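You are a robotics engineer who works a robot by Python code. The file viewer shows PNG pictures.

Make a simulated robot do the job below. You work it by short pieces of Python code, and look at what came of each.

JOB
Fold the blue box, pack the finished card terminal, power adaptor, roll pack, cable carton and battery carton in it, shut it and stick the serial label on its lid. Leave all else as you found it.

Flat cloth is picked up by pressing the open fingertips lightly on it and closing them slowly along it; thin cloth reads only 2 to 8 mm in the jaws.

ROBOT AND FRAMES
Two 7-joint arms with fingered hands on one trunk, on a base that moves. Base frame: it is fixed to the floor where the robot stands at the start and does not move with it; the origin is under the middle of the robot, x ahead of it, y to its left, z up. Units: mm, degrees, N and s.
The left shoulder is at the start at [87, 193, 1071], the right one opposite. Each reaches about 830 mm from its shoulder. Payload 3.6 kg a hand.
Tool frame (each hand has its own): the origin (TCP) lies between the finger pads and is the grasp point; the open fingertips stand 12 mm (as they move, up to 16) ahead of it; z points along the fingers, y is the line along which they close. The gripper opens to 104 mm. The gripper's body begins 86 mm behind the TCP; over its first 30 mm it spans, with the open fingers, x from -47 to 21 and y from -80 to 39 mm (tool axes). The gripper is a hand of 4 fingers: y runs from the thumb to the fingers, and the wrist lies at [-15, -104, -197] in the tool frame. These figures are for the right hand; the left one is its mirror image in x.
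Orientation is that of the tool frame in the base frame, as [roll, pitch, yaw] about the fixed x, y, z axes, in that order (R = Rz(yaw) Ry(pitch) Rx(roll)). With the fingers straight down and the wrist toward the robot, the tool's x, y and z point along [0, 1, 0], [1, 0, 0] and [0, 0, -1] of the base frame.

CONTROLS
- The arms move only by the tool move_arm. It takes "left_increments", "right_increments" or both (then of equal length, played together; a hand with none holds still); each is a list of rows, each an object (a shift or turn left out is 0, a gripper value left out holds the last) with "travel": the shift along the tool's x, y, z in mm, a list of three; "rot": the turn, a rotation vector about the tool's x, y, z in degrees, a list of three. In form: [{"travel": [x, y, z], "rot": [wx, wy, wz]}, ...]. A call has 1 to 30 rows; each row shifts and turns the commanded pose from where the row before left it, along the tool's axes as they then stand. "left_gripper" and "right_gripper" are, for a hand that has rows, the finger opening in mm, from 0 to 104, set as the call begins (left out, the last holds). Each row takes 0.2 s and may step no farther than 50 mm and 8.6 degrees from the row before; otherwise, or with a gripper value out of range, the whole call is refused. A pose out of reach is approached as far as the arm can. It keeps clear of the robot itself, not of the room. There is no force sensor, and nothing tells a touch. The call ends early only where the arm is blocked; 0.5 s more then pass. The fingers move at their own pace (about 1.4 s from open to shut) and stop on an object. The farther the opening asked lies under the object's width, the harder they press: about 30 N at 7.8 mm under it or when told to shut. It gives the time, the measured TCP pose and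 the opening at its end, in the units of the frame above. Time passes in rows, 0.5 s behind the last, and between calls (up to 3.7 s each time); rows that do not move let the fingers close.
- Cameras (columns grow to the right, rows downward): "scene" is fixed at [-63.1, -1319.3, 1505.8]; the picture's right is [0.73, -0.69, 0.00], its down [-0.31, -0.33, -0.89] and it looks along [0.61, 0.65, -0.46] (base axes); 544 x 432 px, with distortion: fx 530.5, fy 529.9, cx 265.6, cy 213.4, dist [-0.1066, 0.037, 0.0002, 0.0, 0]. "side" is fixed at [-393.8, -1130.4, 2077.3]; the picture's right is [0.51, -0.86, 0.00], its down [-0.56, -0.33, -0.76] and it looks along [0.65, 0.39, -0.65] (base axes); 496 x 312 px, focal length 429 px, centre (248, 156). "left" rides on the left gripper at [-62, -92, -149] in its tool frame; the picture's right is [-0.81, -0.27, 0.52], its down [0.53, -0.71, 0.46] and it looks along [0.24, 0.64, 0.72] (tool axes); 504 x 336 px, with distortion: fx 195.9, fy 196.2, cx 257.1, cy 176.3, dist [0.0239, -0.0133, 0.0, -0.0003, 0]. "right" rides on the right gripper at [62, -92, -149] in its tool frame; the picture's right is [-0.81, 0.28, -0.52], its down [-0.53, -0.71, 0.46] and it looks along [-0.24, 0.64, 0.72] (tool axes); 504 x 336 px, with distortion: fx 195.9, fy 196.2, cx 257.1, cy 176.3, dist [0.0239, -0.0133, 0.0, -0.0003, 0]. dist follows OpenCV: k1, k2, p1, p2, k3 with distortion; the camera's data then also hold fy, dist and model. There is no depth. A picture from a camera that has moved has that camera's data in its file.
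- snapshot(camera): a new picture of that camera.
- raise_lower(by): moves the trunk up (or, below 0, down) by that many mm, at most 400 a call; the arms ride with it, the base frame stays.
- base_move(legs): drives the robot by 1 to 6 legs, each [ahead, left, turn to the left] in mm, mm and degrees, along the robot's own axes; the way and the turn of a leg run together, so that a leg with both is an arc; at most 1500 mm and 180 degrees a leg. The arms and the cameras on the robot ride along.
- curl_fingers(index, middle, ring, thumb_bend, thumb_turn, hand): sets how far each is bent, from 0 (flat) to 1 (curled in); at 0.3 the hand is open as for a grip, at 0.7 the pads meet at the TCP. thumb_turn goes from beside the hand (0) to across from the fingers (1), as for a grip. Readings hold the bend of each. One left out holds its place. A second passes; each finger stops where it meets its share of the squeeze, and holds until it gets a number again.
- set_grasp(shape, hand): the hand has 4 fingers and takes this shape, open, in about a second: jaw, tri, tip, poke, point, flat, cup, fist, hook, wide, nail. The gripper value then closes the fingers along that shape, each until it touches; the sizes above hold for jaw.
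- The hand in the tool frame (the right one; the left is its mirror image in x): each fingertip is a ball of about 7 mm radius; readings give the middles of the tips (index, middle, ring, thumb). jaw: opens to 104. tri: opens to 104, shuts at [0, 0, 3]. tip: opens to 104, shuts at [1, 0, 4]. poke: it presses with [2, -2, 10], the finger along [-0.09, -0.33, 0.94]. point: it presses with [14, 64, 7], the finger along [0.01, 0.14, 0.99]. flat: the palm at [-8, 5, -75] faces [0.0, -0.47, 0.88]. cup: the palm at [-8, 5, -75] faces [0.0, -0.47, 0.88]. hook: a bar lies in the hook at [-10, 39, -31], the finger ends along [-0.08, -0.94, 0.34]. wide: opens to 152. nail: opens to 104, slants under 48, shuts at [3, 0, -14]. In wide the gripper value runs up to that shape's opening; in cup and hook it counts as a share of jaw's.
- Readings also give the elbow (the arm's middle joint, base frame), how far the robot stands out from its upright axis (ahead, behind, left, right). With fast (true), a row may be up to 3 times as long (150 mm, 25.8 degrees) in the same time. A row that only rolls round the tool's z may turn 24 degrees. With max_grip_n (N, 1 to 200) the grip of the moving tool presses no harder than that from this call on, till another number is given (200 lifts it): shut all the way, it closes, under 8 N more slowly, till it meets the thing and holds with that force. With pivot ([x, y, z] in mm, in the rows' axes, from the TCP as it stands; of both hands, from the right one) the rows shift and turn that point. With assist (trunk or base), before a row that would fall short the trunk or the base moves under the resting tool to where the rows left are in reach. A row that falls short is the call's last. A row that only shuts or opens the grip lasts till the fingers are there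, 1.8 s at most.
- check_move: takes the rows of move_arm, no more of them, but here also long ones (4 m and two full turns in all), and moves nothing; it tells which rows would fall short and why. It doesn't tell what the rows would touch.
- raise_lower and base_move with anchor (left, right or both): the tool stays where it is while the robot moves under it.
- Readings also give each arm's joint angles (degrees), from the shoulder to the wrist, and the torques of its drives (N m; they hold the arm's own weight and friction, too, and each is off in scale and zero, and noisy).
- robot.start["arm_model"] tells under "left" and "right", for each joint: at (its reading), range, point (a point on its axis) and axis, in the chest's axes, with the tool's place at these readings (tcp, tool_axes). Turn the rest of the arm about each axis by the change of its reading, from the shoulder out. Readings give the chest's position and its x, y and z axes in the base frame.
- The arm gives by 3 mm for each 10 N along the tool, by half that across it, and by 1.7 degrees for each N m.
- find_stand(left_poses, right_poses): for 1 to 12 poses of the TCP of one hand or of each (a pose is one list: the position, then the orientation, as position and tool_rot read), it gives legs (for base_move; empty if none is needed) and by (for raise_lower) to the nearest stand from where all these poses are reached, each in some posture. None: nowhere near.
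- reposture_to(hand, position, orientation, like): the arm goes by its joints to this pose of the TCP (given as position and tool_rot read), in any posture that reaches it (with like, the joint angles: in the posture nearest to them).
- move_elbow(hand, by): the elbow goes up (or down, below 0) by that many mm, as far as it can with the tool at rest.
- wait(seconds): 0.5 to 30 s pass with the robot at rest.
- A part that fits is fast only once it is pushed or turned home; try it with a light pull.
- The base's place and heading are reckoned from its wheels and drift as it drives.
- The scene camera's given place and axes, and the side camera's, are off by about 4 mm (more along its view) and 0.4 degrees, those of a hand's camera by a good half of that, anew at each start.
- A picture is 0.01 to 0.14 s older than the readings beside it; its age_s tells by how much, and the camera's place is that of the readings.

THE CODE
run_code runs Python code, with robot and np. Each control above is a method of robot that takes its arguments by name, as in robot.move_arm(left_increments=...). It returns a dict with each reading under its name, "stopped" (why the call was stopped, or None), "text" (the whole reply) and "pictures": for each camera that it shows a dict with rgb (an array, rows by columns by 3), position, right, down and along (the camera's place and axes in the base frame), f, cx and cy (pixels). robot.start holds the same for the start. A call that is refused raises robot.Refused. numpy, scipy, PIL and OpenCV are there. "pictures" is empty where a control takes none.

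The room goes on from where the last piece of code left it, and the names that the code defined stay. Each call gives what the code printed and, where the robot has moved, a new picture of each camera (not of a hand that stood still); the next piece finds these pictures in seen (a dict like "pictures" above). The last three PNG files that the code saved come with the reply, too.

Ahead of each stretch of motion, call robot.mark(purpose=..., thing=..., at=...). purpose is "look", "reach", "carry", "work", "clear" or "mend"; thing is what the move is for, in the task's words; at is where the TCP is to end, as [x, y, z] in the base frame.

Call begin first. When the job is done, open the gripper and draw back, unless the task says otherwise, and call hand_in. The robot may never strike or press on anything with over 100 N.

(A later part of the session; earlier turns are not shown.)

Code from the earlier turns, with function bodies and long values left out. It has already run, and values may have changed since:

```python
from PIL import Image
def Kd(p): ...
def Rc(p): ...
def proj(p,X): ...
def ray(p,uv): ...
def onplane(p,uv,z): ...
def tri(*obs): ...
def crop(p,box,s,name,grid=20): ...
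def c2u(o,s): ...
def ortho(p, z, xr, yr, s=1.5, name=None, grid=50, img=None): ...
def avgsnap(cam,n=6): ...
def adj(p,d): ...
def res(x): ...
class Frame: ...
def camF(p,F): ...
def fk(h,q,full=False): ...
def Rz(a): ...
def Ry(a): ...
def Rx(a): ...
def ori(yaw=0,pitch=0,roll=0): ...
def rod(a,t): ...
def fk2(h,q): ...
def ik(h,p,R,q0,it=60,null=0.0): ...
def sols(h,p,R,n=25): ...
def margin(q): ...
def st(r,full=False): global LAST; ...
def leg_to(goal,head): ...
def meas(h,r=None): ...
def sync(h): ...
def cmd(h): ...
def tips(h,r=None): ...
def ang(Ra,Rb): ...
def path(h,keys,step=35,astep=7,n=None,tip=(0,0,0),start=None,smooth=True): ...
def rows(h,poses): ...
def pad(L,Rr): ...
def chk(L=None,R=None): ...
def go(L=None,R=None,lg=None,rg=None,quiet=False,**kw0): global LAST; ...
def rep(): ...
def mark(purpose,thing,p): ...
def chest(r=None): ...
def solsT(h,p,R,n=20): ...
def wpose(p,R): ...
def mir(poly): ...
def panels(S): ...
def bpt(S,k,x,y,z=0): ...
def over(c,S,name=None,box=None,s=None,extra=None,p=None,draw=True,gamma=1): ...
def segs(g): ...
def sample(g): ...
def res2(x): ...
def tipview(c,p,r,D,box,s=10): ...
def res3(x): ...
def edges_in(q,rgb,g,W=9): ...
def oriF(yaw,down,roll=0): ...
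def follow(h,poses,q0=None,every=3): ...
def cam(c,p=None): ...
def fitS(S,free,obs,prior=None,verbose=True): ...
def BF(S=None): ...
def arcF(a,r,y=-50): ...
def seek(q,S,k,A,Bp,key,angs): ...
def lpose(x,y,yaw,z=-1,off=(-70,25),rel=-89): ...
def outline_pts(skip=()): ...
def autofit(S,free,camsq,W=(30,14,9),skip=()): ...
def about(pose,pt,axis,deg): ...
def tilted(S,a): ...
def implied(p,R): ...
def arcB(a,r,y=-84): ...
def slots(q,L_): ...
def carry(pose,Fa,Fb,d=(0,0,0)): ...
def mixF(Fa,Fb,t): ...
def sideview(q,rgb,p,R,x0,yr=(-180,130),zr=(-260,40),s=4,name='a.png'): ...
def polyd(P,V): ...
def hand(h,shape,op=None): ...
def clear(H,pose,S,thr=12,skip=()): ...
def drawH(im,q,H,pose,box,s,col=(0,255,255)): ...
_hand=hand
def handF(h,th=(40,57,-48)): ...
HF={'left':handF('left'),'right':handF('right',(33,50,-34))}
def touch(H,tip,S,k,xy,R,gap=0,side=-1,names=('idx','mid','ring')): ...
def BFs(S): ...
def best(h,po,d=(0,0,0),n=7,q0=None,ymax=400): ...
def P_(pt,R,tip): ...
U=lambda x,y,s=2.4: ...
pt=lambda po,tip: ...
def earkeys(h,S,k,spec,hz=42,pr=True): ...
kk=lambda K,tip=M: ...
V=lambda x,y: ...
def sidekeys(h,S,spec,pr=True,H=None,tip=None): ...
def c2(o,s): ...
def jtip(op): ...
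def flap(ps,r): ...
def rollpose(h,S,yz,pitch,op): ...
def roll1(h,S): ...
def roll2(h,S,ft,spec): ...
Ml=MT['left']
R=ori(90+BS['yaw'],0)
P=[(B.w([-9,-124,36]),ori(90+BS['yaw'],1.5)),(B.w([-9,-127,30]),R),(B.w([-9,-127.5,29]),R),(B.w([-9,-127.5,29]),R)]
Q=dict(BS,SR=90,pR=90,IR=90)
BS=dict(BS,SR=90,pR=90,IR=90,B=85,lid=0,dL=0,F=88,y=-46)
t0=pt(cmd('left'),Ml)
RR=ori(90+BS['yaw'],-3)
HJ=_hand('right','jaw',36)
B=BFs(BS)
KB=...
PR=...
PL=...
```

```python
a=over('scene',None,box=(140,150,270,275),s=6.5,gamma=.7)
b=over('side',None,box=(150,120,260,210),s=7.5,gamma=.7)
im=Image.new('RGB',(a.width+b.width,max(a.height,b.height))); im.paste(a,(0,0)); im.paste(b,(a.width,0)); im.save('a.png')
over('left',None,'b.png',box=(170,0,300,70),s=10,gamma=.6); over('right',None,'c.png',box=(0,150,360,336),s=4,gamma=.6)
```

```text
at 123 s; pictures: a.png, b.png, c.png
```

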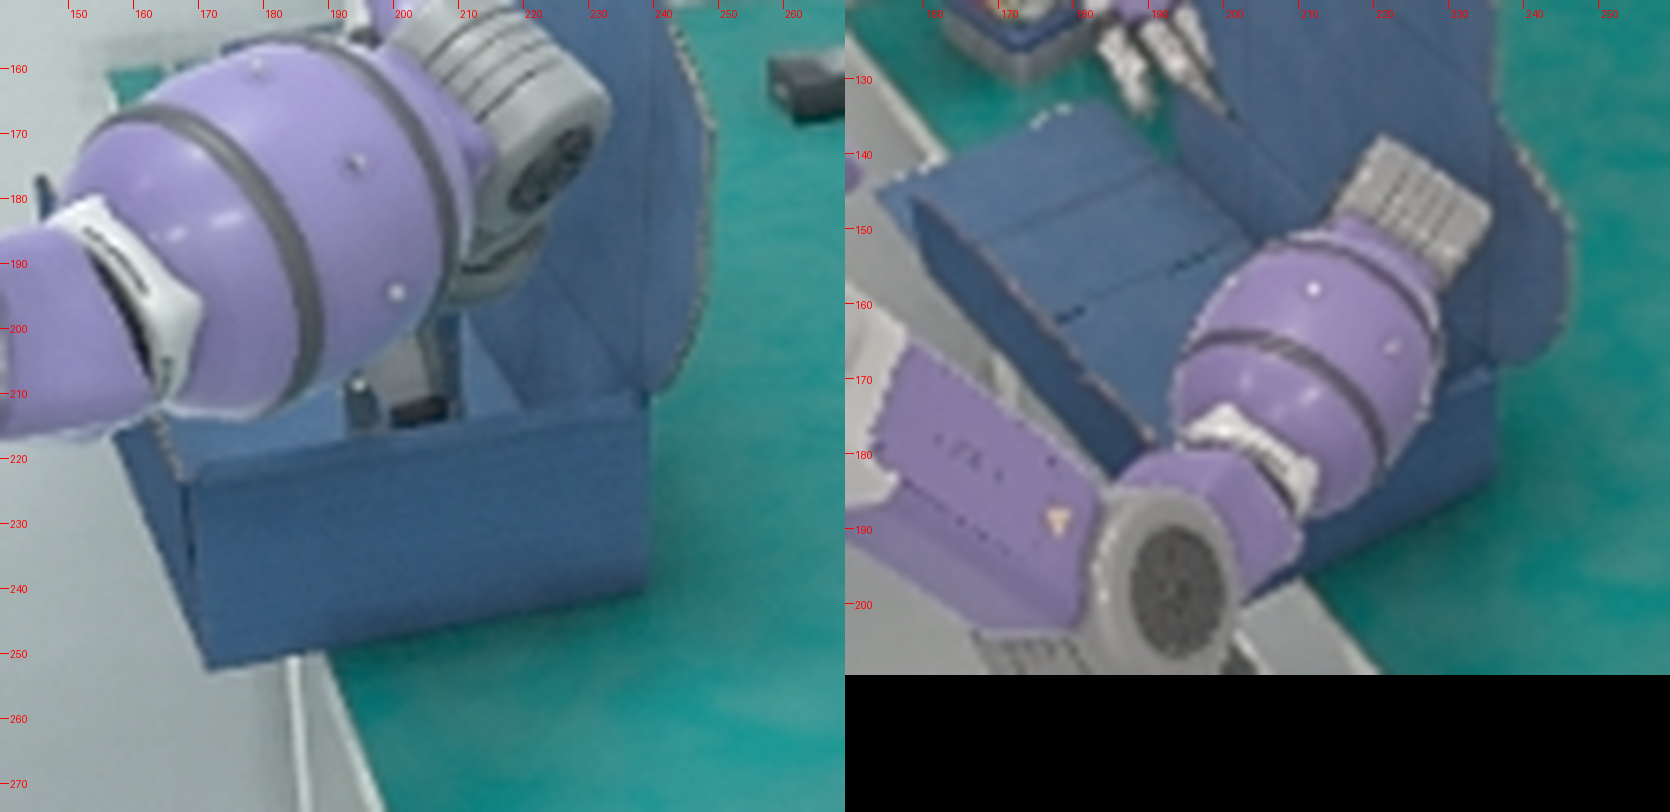

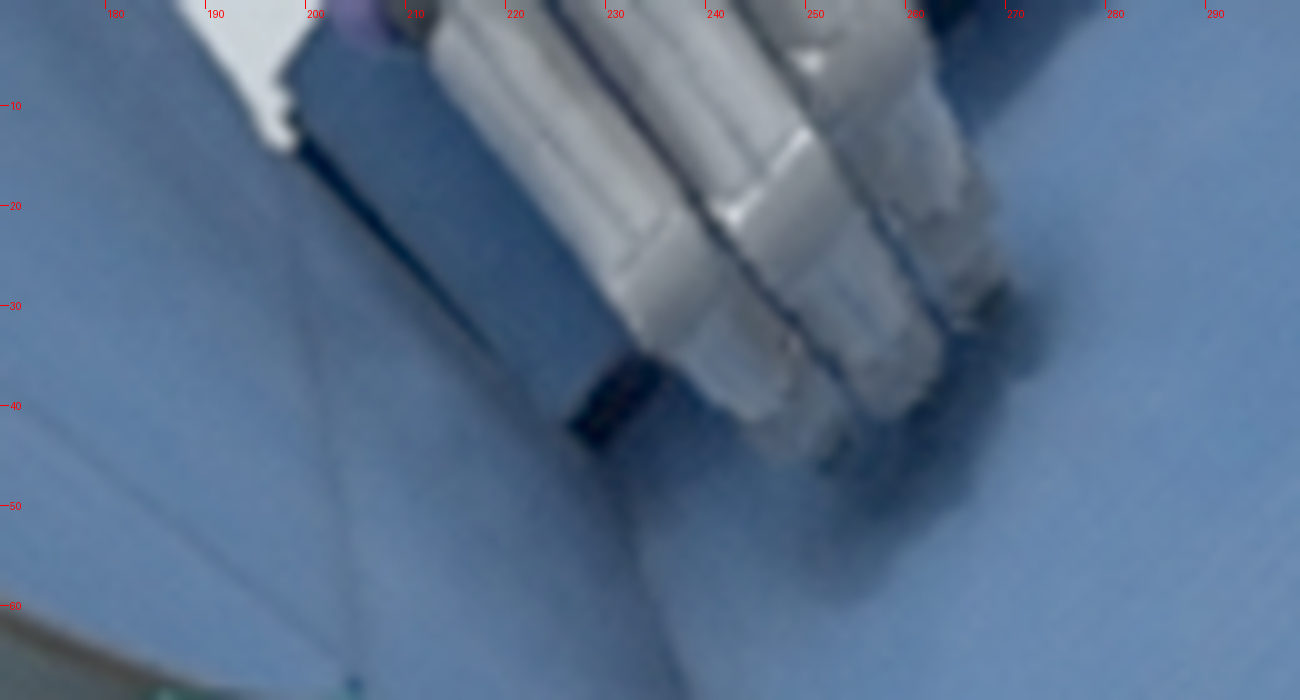

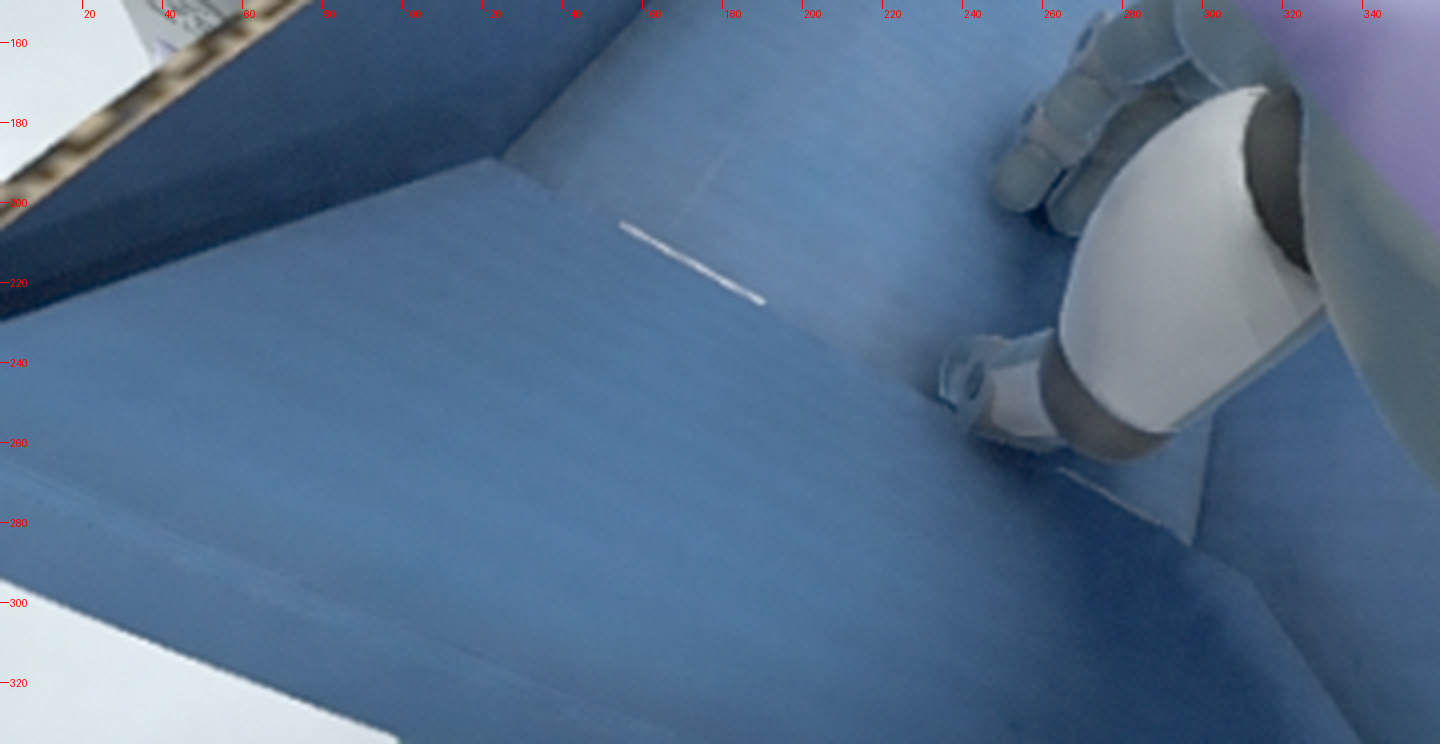

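```python
qL=cam('left'); qR=cam('right'); c=c2((0,150),4); b=c2((170,0),10)
obs=[(qL,k,xy,U(*uv)) for k,xy,uv in [('IL',(81,300.4),(731,519)),('base',(62.5,126.8),(642,238)),('base',(29,126.8),(691,190)),('base',(-29,126.8),(784,103)),('base',(-62.5,126.8),(852,40))]]
obs+=[(qR,'base',(-62.5,126.8),U(585,212)),(qR,'base',(-29,126.8),U(633,252)),(qR,'IL',(-81,300.4),U(647,99))]
Q=fitS(dict(BS,pR=72,IR=72,SR=88),['x','y','yaw'],obs)
obs2=[(qR,'IR',(-81,-300.4),c(493,157)),(qR,'IR',(81,-300.4),c(1250,577)),(qR,'IR',((-81,-300.4),(-84,-222)),c(0,320)),(qR,'IR',((81,-300.4),(84,-222)),c(1360,740)),(qR,'pR',((-84,-214),(84,-214)),c(0,578)),(qR,'pR',((-84,-214),(84,-214)),c(400,740)),(qR,'pR',((-84,-222),(84,-222)),c(300,600)),(qL,'IR',(81,-300.4),b(570,425)),(qL,'pR',(84,-222),b(280,85))]
Q=fitS(Q,['SR','pR','IR'],obs2)
over('right',Q,'c.png',s=2.4,gamma=.6); over('left',Q,'b.png',s=2.4,gamma=.6); over('scene',Q,'a.png',box=(140,80,290,290),s=4.5)
print(np.round(BFs(Q).l(bpt(Q,'IR',0,-300.4))),np.round(BFs(Q).l(tips('right'))))
```

```text
{'yaw': 0.7, 'F': 88, 'x': -84.3, 'y': -30.7, 'B': 85, 'lid': 0, 'eBR': 90, 'dR': 5, 'eFR': 90, 'SR': 88, 'pR': 72, 'IR': 72, 'dL': 0} res [-0.1, 0.8, 0.2, -1.3, -0.4, 0.2, 0.6, -1.0, -0.8, 0.1, 0.8, 0.6, -0.4, -0.9, -1.3, 1.0]
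{'yaw': 0.7, 'F': 88, 'x': -84.3, 'y': -30.7, 'B': 85, 'lid': 0, 'eBR': 90, 'dR': 5, 'eFR': 90, 'SR': 83.8, 'pR': 52.6, 'IR': 93.0, 'dL': 0} res [-2.2, -1.3, -1.2, -0.5, 0.3, -1.3, -0.2, -0.1, 0.8, -2.8, -2.0, -1.6, -1.8]
[  0. -85.  27.] [[ 10. -21.   8.]
 [ 26. -17.   8.]
 [ 42. -17.  12.]
 [ 17. -68.  10.]]
at 123 s; pictures: c.png, b.png, a.png
```

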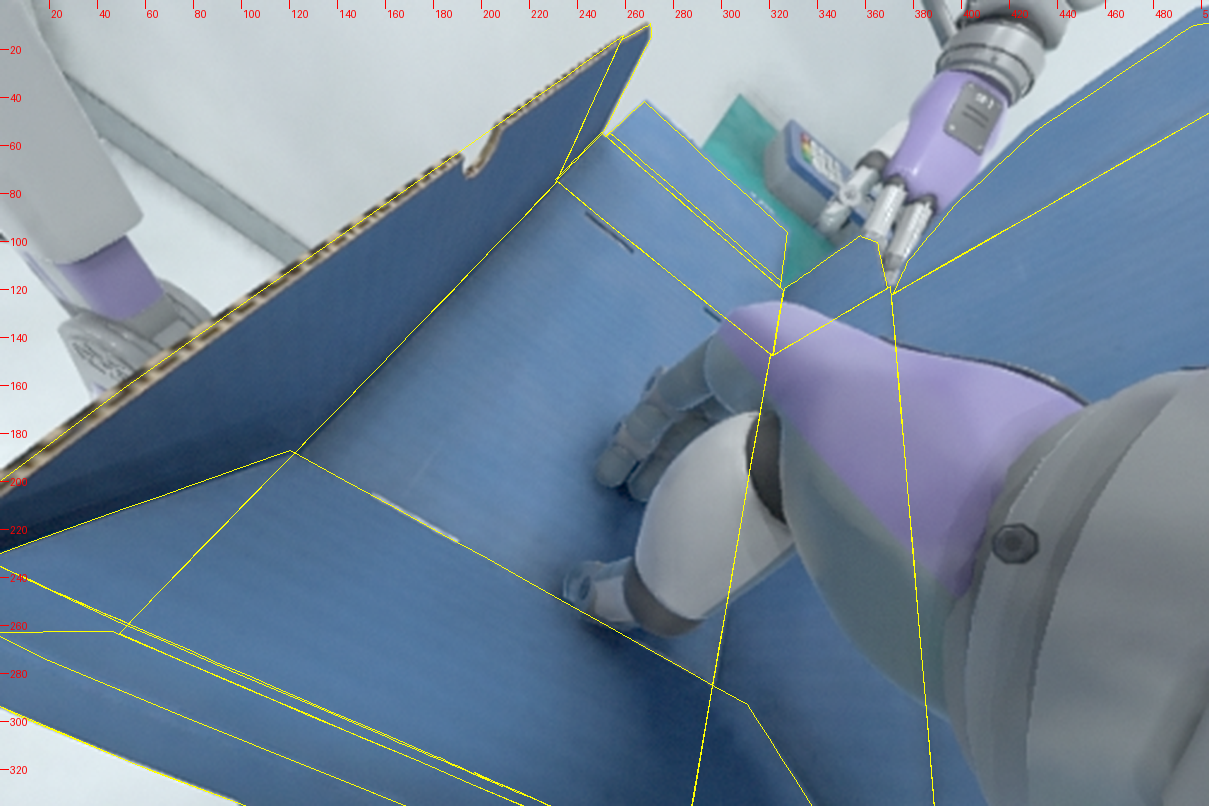

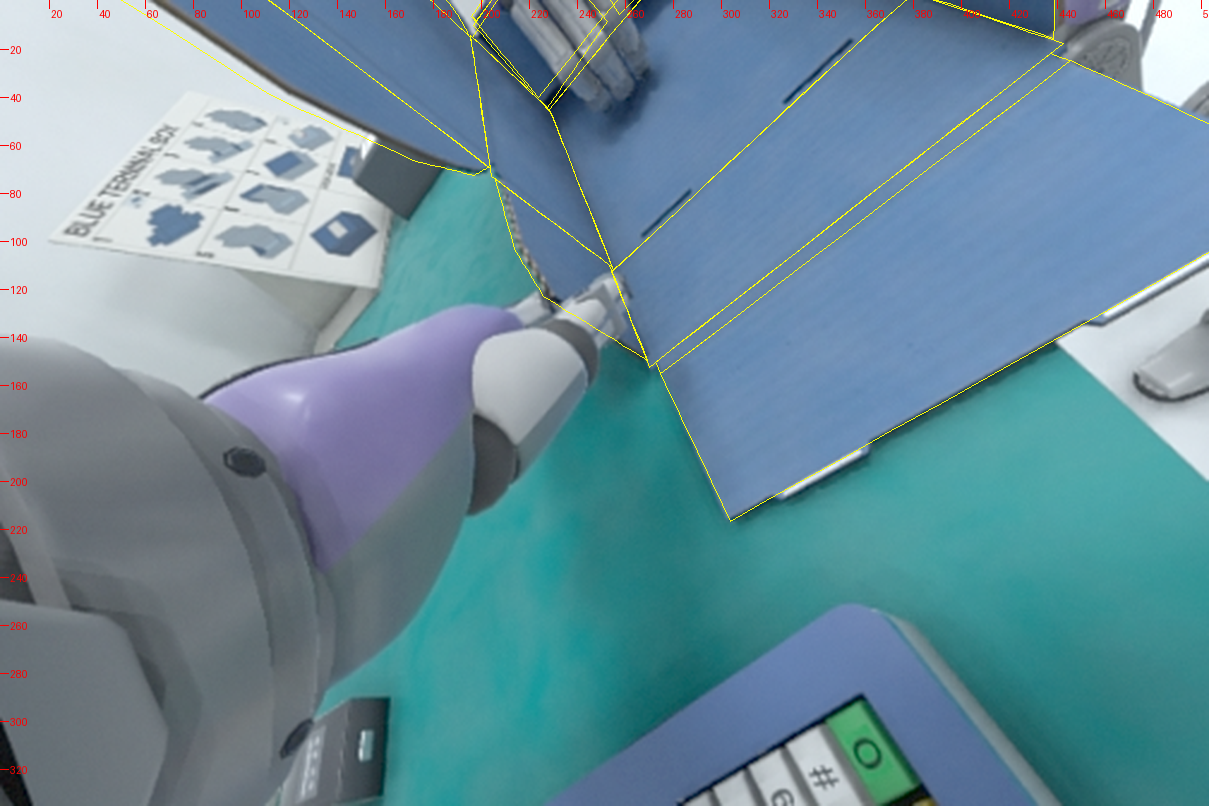

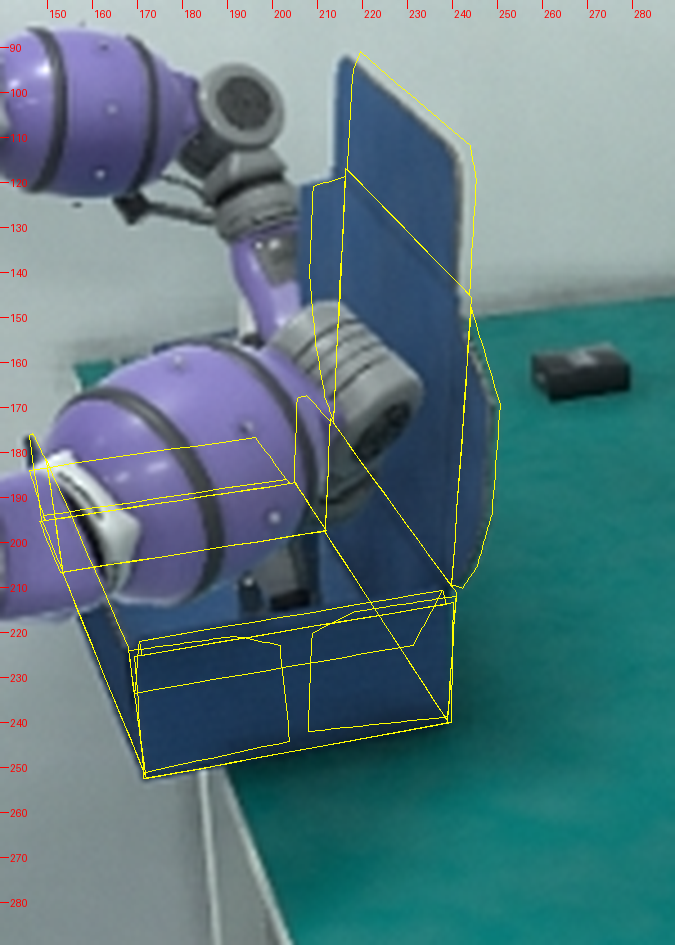

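```python
BS=dict(Q,B=87,F=87); B=BFs(BS)
KB=earkeys('left',BS,'eBL',[(0,50,83,27,-10,0),(25,48,83,27,-8,0),(50,47,83,26,-4,0),(75,47,82,25,0,0),(100,52,82,24,0,0),(120,57,82,23,0,0),(136,60,82,22,0,0)],hz=32)
S2=dict(BS,eBL=88,B=85)
KF=earkeys('left',S2,'eFL',[(0,42,84,20,0,7),(0,42,84,20,0,0),(25,42,83,20,0,0),(50,44,82,20,0,0),(75,48,82,20,0,0),(100,52,82,20,0,0),(120,55,83,20,0,0),(136,57,84,20,0,0)],hz=32)
PA=path('left',kk(KB,Ml),tip=Ml,step=16)
PB=path('left',[(B.w([30,150,40]),oriF(-82,21)),(B.w([-20,205,44]),oriF(-82,20)),(B.w([-66,234,44]),oriF(-82,20)),(B.w([-111,232,38]),oriF(-82,20)),(B.w([-128,205,32]),oriF(-82,20))]+kk(KF[:1],Ml),tip=Ml,step=32,start=PA[-1])
for po in PB: print(np.round(B.l(pt(po,Ml))),clear(HF['left'],po,S2,10))
PC=path('left',kk(KF[1:],Ml),tip=Ml,step=15,start=PB[-1])
print(len(PA),len(PB),len(PC)); chk(L=(PA+PB+PC)[:30]); q=follow('left',PA+PB+PC,every=4)
```

```text
0 [126. 181.  30.] ['idx-eBL -0@134,214']
25 [ 91. 185.  32.] ['idx-eBL -0@116,198']
50 [ 63. 174.  33.] ['idx-eBL 0@117,202', 'mid-eBL 7@118,178']
75 [ 45. 152.  34.] ['idx-eBL 3@119,203', 'mid-eBL -0@118,178']
100 [ 35. 131.  35.] ['mid-eBL 0@118,183']
120 [ 34. 110.  35.] ['mid-eBL -0@118,187', 'ring-eBL 2@124,163']
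136 [36. 98. 35.] ['mid-eBL 5@118,190', 'ring-eBL 0@123,167']
0 [-126.  173.   30.] ['ring-eFL 7@-121,186']
0 [-119.  172.   30.] ['ring-eFL -0@-121,186']
25 [-91. 178.  32.] ['ring-eFL -0@-121,193']
50 [-63. 168.  33.] ['mid-eFL 3@-118,175', 'ring-eFL 0@-121,199']
75 [-44. 152.  34.] ['mid-eFL 0@-118,178', 'ring-eFL 8@-121,202']
100 [-35. 131.  35.] ['idx-eFL 5@-120,158', 'mid-eFL 0@-118,182']
120 [-34. 115.  35.] ['idx-eFL -0@-120,160', 'mid-eFL 4@-118,185']
136 [-34. 103.  35.] ['idx-eFL -0@-120,164']
[ 34. 128.  38.] ['idx-eBL -6@118,210', 'mid-eBL -8@123,188', 'ring-eBL 0@125,167']
[ 29. 155.  40.] []
[ 12. 178.  43.] []
[-12. 198.  44.] []
[-35. 218.  44.] []
[-60. 233.  44.] []
[-90. 234.  42.] []
[-116.  230.   37.] []
[-128.  202.   32.] ['ring-eFL 10@-123,215']
[-126.  173.   30.] ['ring-eFL 7@-121,186']
11 10 11
check: every row is in reach
    0 [ 21. 258.   8.] [50, 32, -23, 39, 79, -79, -111] [-265.  287.  291.] 
    4 [-42. 249.  10.] [35, 40, -20, 62, 84, -79, -96] [-331.  323.  268.] 
    8 [-78. 198.   8.] [26, 41, -21, 76, 86, -75, -84] [-364.  328.  256.] 
    12 [-83. 225.   8.] [26, 43, -19, 71, 91, -77, -91] [-366.  336.  262.] 
    16 [-173.  302.   10.] [6, 54, -8, 77, 103, -76, -101] [-442.  382.  293.] 
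    20 [-235.  241.   -4.] [-12, 54, -4, 95, 100, -66, -96] [-499.  383.  297.] 
    24 [-188.  243.   -1.] [0, 52, -9, 89, 99, -69, -93] [-463.  374.  281.] 
    28 [-151.  210.    1.] [9, 48, -14, 87, 94, -69, -88] [-433.  358.  265.] 
    31 [-143.  173.    1.] [13, 45, -18, 89, 90, -69, -84] [-420.  347.  256.]
at 123 s; pictures: scene, side
```

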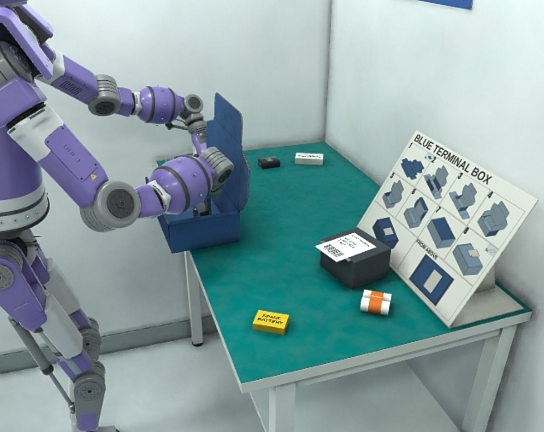

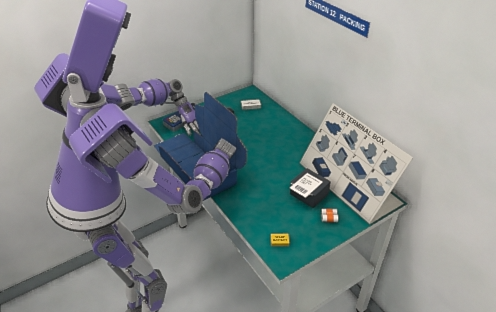

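```python
def wy(P,h='left'): return round(max((p+R@[15 if h=='left' else -15,-104,-197])[1] for p,R in P))
PB=path('left',[(B.w([30,148,44]),oriF(-82,22)),(B.w([-8,170,78]),oriF(-82,22)),(B.w([-55,178,97]),oriF(-82,22)),(B.w([-110,177,95]),oriF(-83,21)),(B.w([-131,175,66]),oriF(-83,20))]+kk(KF[:1],Ml),tip=Ml,step=32,start=PA[-1])
for po in PB: print(np.round(B.l(pt(po,Ml))),clear(HF['left'],po,S2,12))
PC=path('left',kk(KF[1:],Ml),tip=Ml,step=15,start=PB[-1])
print(wy(PA),wy(PB),wy(PC)); chk(L=(PA+PB+PC)[:30])
mark('work','blue box',PA[-1][0]); go(L=PA,quiet=True)
over('right',dict(BS,eBL=136),'c.png',box=(200,0,420,170),s=4,gamma=.7)
mark('reach','blue box',PB[-1][0]); go(L=PB)
over('right',S2,'a.png',s=2.4,gamma=.7); over('left',S2,'b.png',s=2.4,gamma=.8)
```

```text
[ 34. 130.  38.] ['idx-eBL -4@118,210', 'mid-eBL -6@124,188', 'ring-eBL 2@125,167']
[ 28. 151.  46.] ['mid-eBL 9@127,193']
[ 10. 164.  64.] []
[-14. 172.  81.] []
[-40. 177.  94.] []
[-68. 178.  97.] []
[-99. 177.  96.] []
[-122.  176.   87.] ['ring-eFL 10@-177,189']
[-131.  174.   59.] ['ring-eFL 11@-150,188']
[-126.  173.   30.] ['ring-eFL 7@-121,186']
366 374 378
check: every row is in reach
t 128.7 stopped: None
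  left T [-237.   242.3   -2.9] err [-1.7  1.4  0.8] 0.4 q [-12, 49, 2, 95, 95, -71, -95] elb [-507.  367.  278.] open 0.0
     tips [[-238.0, 149.9, 35.4], [-214.3, 142.3, 31.3], [-193.6, 153.5, 33.7], [-271.5, 187.9, 51.0]]
  right T [-66.6 -72.8  12.8] err [3.2 1.9 7.8] 0.9 q [37, 14, -38, 79, 58, -76, -62] elb [-302. -311.  220.] open 33.5
     tips [[-72.9, -47.5, 6.6], [-56.1, -47.8, 7.8], [-40.7, -47.6, 12.7], [-65.6, -99.8, 10.3]]
at 129 s; pictures: scene, left, side, c.png, a.png, b.png
```

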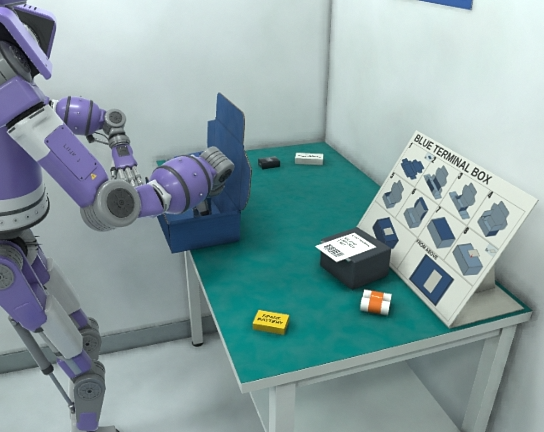

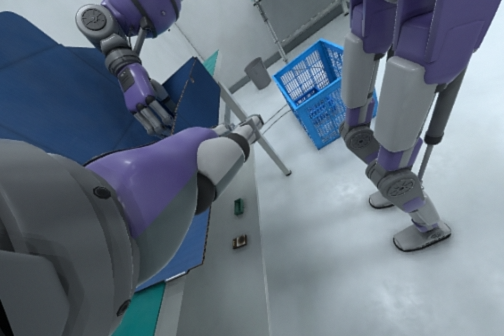

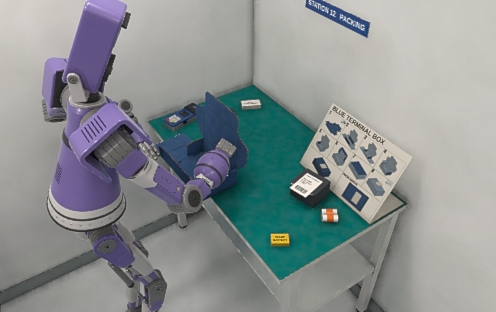

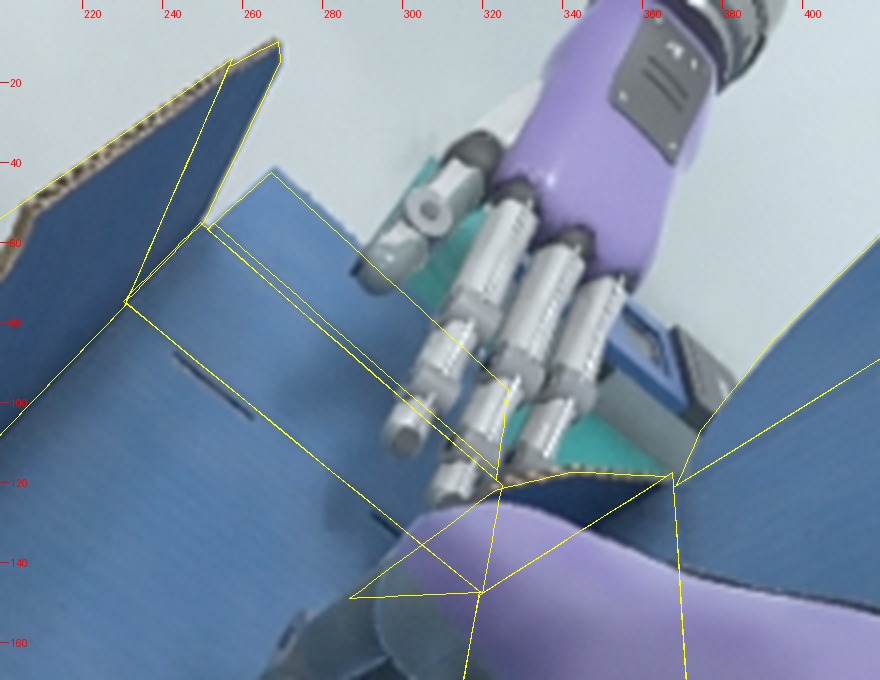

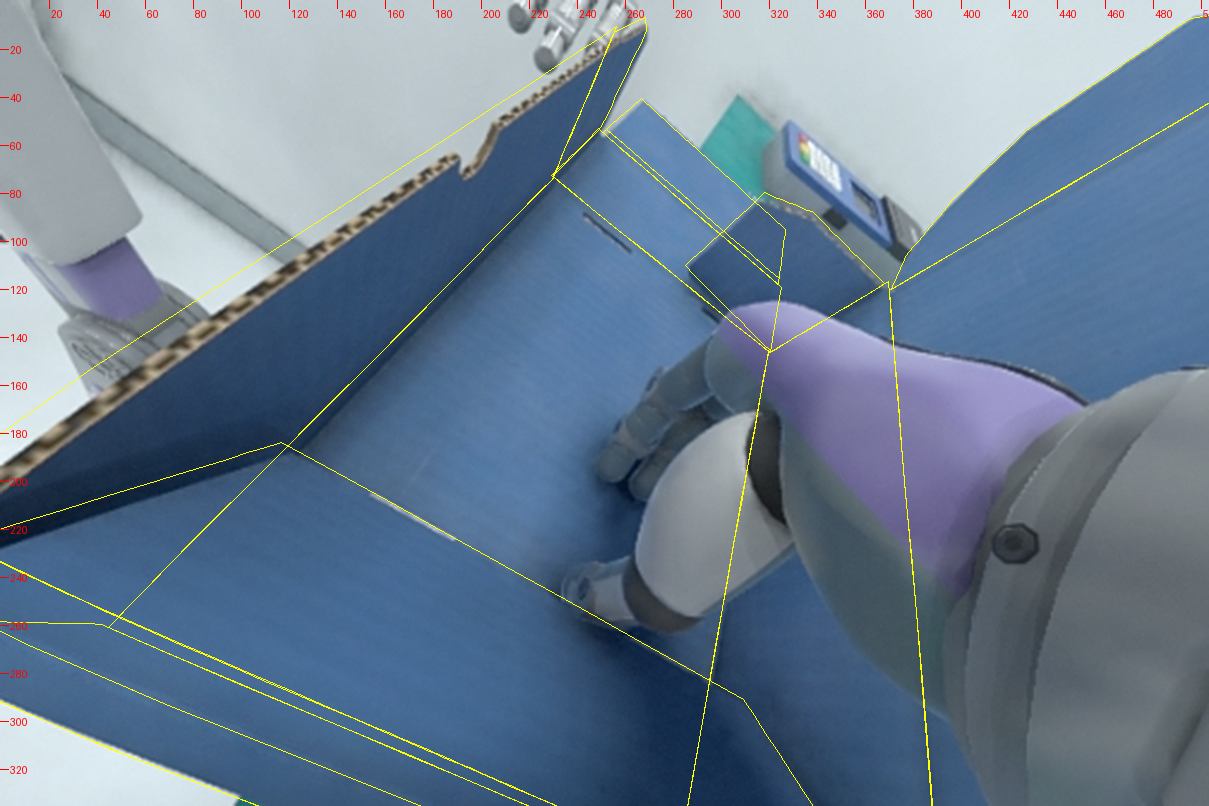

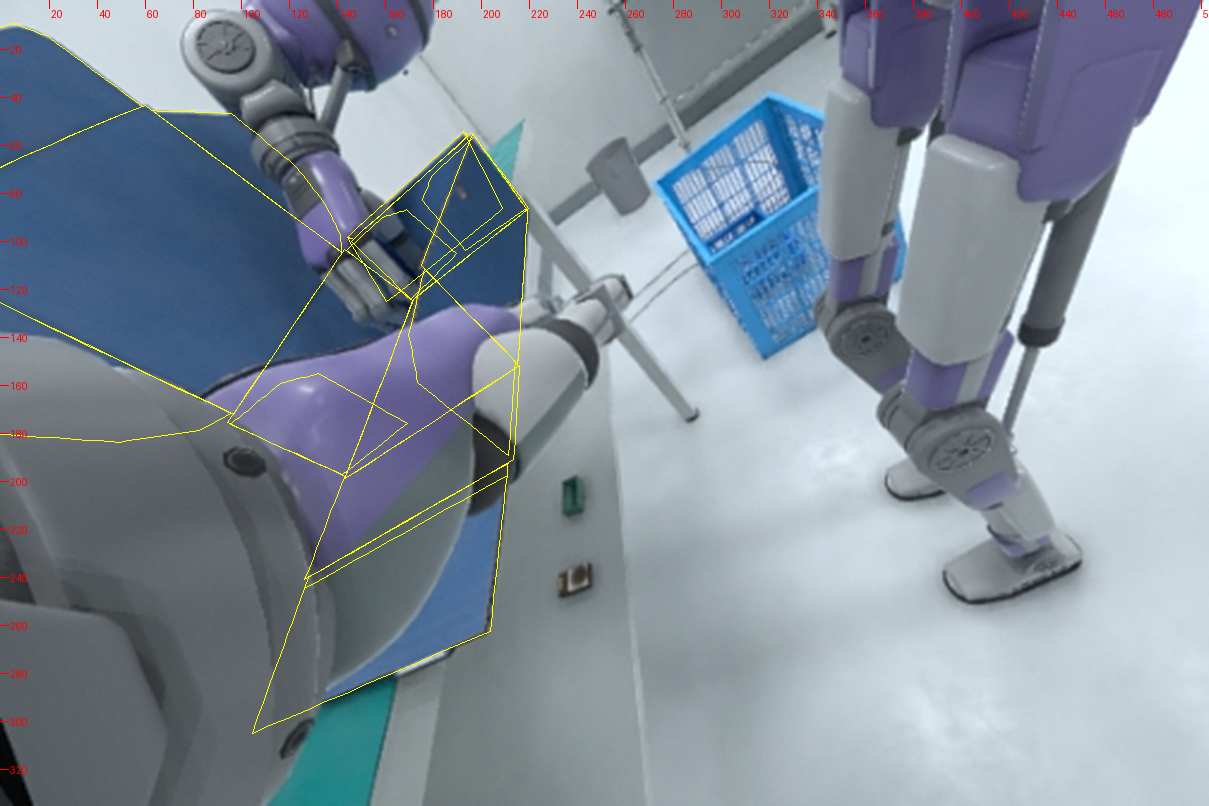

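```python
BS=dict(S2,eBL=90,F=88); S3=dict(BS,eFL=88,F=85)
KS=sidekeys('left',S3,[(0,0,-60,193,45,-7,4),(15,0,-60,192,45,-7,0),(30,0,-52,191,50,-3,0),(50,0,-38,191,62,3,0),(70,0,-22,193,75,8,0),(88,0,-10,197,84,12,0),(90,6,-5,250,88,16,0),(90,20,0,280,90,20,0),(90,55,0,284,90,24,0)])
PD=path('left',[(B.w([-42,150,38]),oriF(-80,17)),(B.w([-85,188,36]),oriF(-64,6)),(B.w([-117,194,14]),oriF(-48,-5)),(B.w([-110,194,-14]),KS[0][1])]+kk(KS[:1],Ml),tip=Ml,step=24,start=PC[-1])
for po in PD: print(np.round(B.l(pt(po,Ml))),clear(HF['left'],po,S3,10))
PE=path('left',kk(KS[1:6],Ml),tip=Ml,step=14,start=PD[-1]); PF=path('left',kk(KS[6:],Ml),tip=Ml,step=18,start=PE[-1])
print(len(PC),len(PD),len(PE),len(PF),wy(PD),wy(PE),wy(PF)); chk(L=PC+PD); q=follow('left',PC+PD+PE+PF,every=4)
```

```text
0 0 [-60. 193. -16.] ['idx-SL 10@-94,196', 'mid-SL 4@-81,214', 'ring-SL 8@-52,216', 'mid-pL 4@-86,219', 'ring-pL 7@-63,227', 'mid-IL 4@-86,219', 'ring-IL 3@-84,247']
15 0 [-60. 193.   6.] ['idx-SL 3@-84,183', 'mid-SL 0@-60,192', 'ring-SL 8@-52,214', 'mid-pL 3@-81,212', 'ring-pL 8@-52,214', 'mid-IL 5@-86,218', 'ring-IL 8@-58,219']
30 0 [-52. 188.  21.] ['idx-SL 1@-76,184', 'mid-SL 0@-52,191', 'idx-pL 12@-94,206', 'mid-pL 7@-66,207', 'mid-IL 10@-76,217']
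50 0 [-38. 178.  38.] ['idx-SL 2@-63,188', 'mid-SL 0@-38,191', 'mid-pL 11@-45,202']
70 0 [-22. 163.  53.] ['idx-SL 6@-47,193', 'mid-SL 0@-22,193']
88 0 [-10. 145.  64.] ['mid-eFL 2@-143,213', 'idx-SL 10@-33,196', 'mid-SL 0@-10,197', 'mid-pL 10@-10,197']
90 6 [ -5. 139. 118.] ['idx-IL 11@-28,248', 'mid-IL 0@-5,250', 'ring-IL 12@16,251']
90 20 [  0. 121. 147.] ['idx-IL 12@-22,276', 'mid-IL -0@-0,280', 'ring-IL 11@22,279']
90 55 [ -0.  84. 132.] ['idx-IL 8@-22,274', 'mid-IL -0@-0,284', 'ring-IL 9@22,278']
[-36. 127.  37.] ['idx-eFL -5@-121,160', 'mid-eFL -9@-122,183', 'ring-eFL -2@-120,205']
[-41. 147.  38.] ['mid-eFL 5@-120,180']
[-50. 163.  38.] []
[-65. 177.  37.] []
[-81. 187.  36.] []
[-95. 190.  34.] []
[-108.  193.   27.] []
[-116.  194.   18.] []
[-115.  194.   -1.] []
[-107.  194.  -15.] []
[-88. 194. -16.] ['mid-SL 6@-88,194', 'ring-SL 8@-81,217', 'ring-pL 7@-86,222', 'ring-IL 7@-86,222']
[-60. 193. -16.] ['mid-SL 4@-81,214', 'ring-SL 8@-52,216', 'mid-pL 4@-86,219', 'ring-pL 7@-63,227', 'mid-IL 4@-86,219', 'ring-IL 3@-84,247']
11 12 10 8 393 384 362
check: every row is in reach
    0 [-223.  242.   -3.] [-9, 49, 0, 93, 95, -72, -95] [-496.  365.  277.] 
    4 [-177.  237.   -0.] [2, 48, -5, 87, 94, -73, -92] [-458.  358.  266.] 
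    8 [-147.  198.    1.] [9, 45, -12, 88, 90, -72, -86] [-432.  344.  254.] 
    12 [-155.  213.   -1.] [7, 46, -9, 85, 95, -72, -91] [-441.  350.  258.] 
    16 [-235.  230.  -28.] [-19, 36, 11, 86, 111, -64, -106] [-553.  319.  249.] 
    20 [-256.  207.  -91.] [-17, 18, 20, 69, 115, -67, -124] [-564.  236.  205.] 
    24 [-209.  207.  -69.] [-13, 18, 20, 74, 109, -66, -115] [-544.  237.  199.] 
    28 [-172.  219.  -20.] [-4, 32, 11, 80, 99, -72, -99] [-494.  299.  220.] 
    32 [-118.  209.   16.] [16, 39, -5, 75, 93, -84, -96] [-401.  322.  241.] 
    36 [-104.  206.   89.] [22, 46, -10, 87, 94, -87, -83] [-384.  349.  270.] 
    40 [-98. 158. 105.] [27, 46, -20, 96, 88, -83, -70] [-364.  348.  277.]
at 129 s; pictures: scene, side
```

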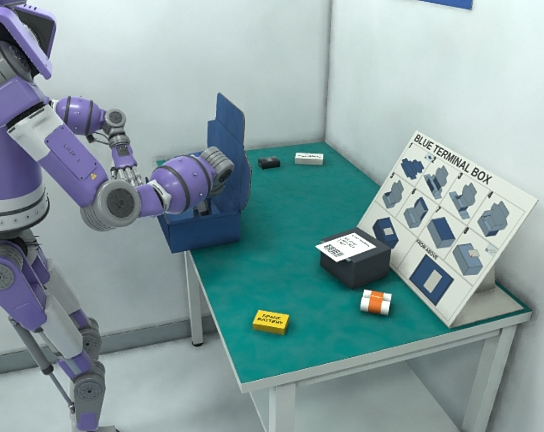

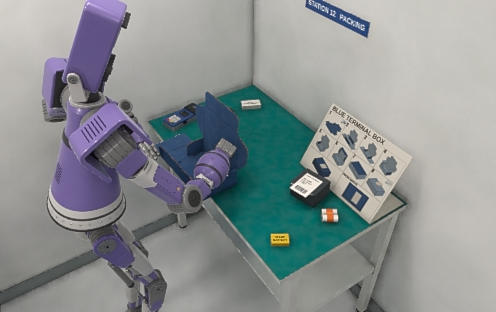

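```python
mark('work','blue box',PC[-1][0]); go(L=PC,quiet=True)
mark('reach','blue box',PD[-1][0]); go(L=PD)
over('right',S3,'a.png',s=2.4,gamma=.7); over('left',S3,'b.png',s=2.4,gamma=.8)
```

```text
t 134.3 stopped: None
  left T [-211.2  208.3  -94.1] err [-2.3  1.5 -1.4] 0.4 q [-10, 20, 15, 65, 116, -64, -122] elb [-532.  246.  198.] open 95.9
     tips [[-172.1, 155.0, -18.5], [-148.8, 163.2, -17.3], [-141.2, 186.0, -18.8], [-225.6, 164.9, -23.7]]
  right T [-67.6 -70.7  12.7] err [2.2 4.  7.7] 0.9 q [37, 14, -38, 79, 57, -76, -62] elb [-300. -312.  221.] open 35.3
     tips [[-73.5, -48.5, 7.8], [-57.5, -46.7, 8.5], [-41.7, -45.6, 12.6], [-67.7, -94.6, 11.6]]
at 134 s; pictures: scene, left, side, a.png, b.png
```

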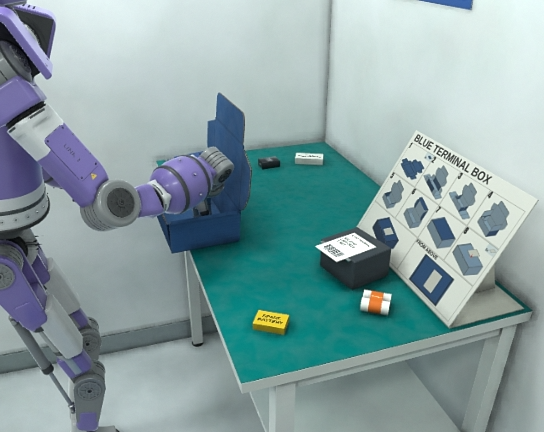

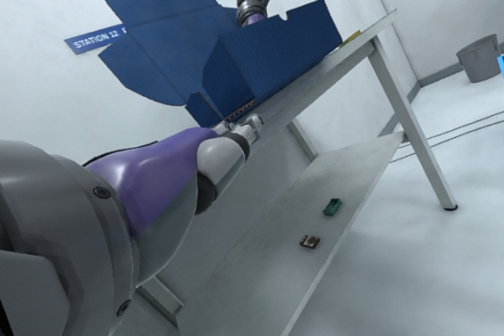

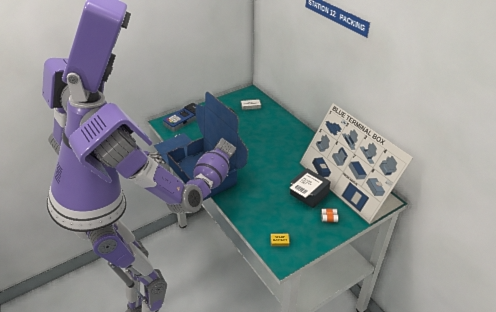

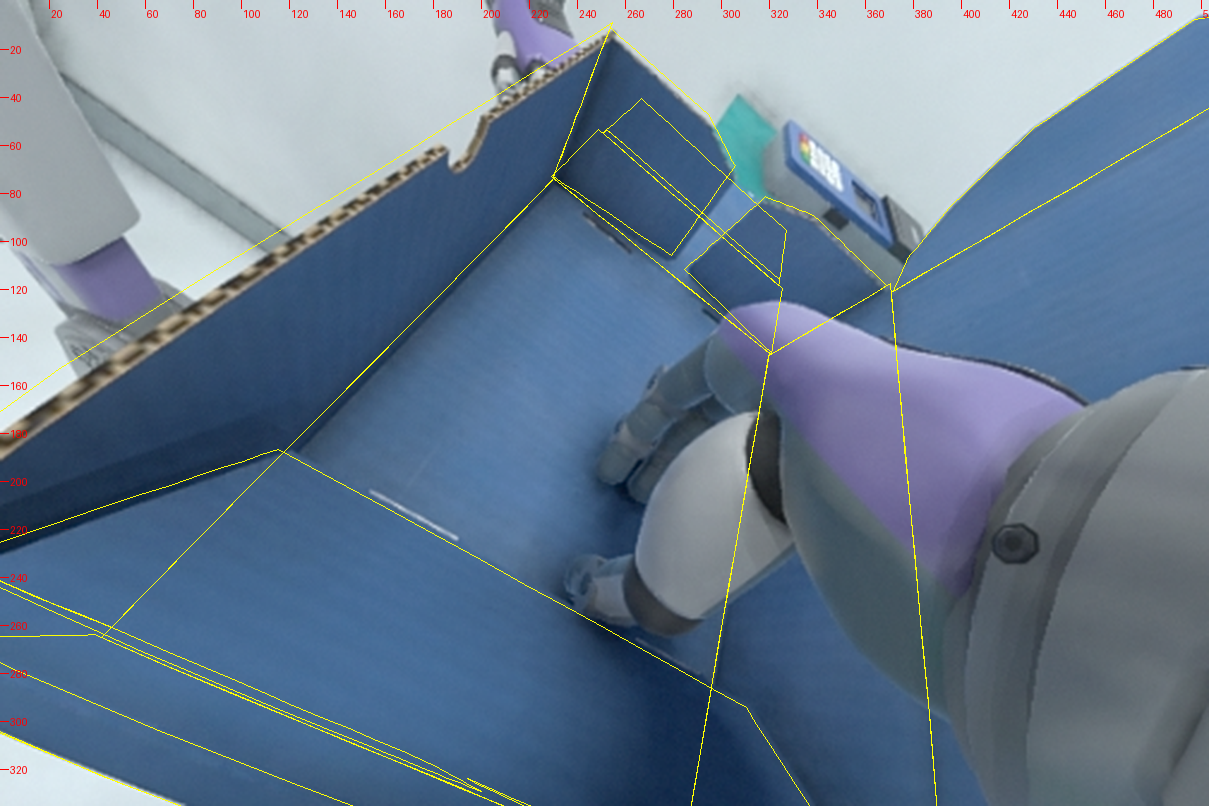

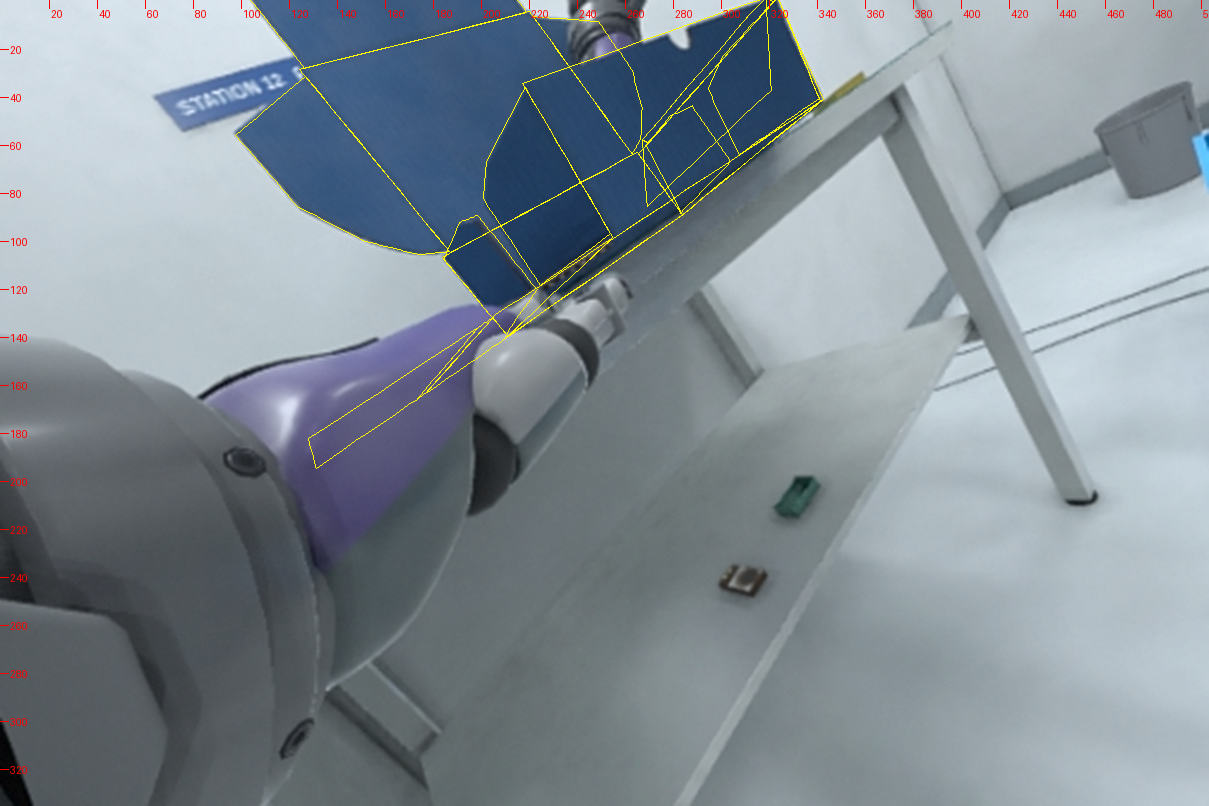

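```python
BS=dict(S3,eFL=90,F=86)
mark('work','blue box',PF[-1][0]); go(L=PE+PF)
Q=dict(BS,SL=91,pL=25,IL=25)
over('right',Q,'a.png',s=2.4,gamma=.7); over('left',Q,'b.png',s=2.4,gamma=.7); over('left',None,'c.png',box=(230,60,370,230),s=6,gamma=.6)
```

```text
t 138.3 stopped: None
  left T [-98.2 160.2 103.5] err [-0.5  2.1 -1.9] 0.4 q [27, 46, -18, 97, 87, -84, -70] elb [-366.  346.  274.] open 0.3
     tips [[-107.8, 67.1, 131.1], [-86.2, 58.3, 127.0], [-64.0, 65.7, 134.7], [-138.4, 106.5, 154.0]]
  right T [-67.6 -70.7  12.6] err [2.2 4.  7.6] 0.8 q [38, 14, -38, 80, 57, -76, -62] elb [-300. -313.  218.] open 35.4
     tips [[-73.5, -48.5, 7.6], [-57.6, -46.7, 8.4], [-41.7, -45.5, 12.5], [-67.6, -94.6, 11.5]]
at 138 s; pictures: scene, left, side, a.png, b.png, c.png
```

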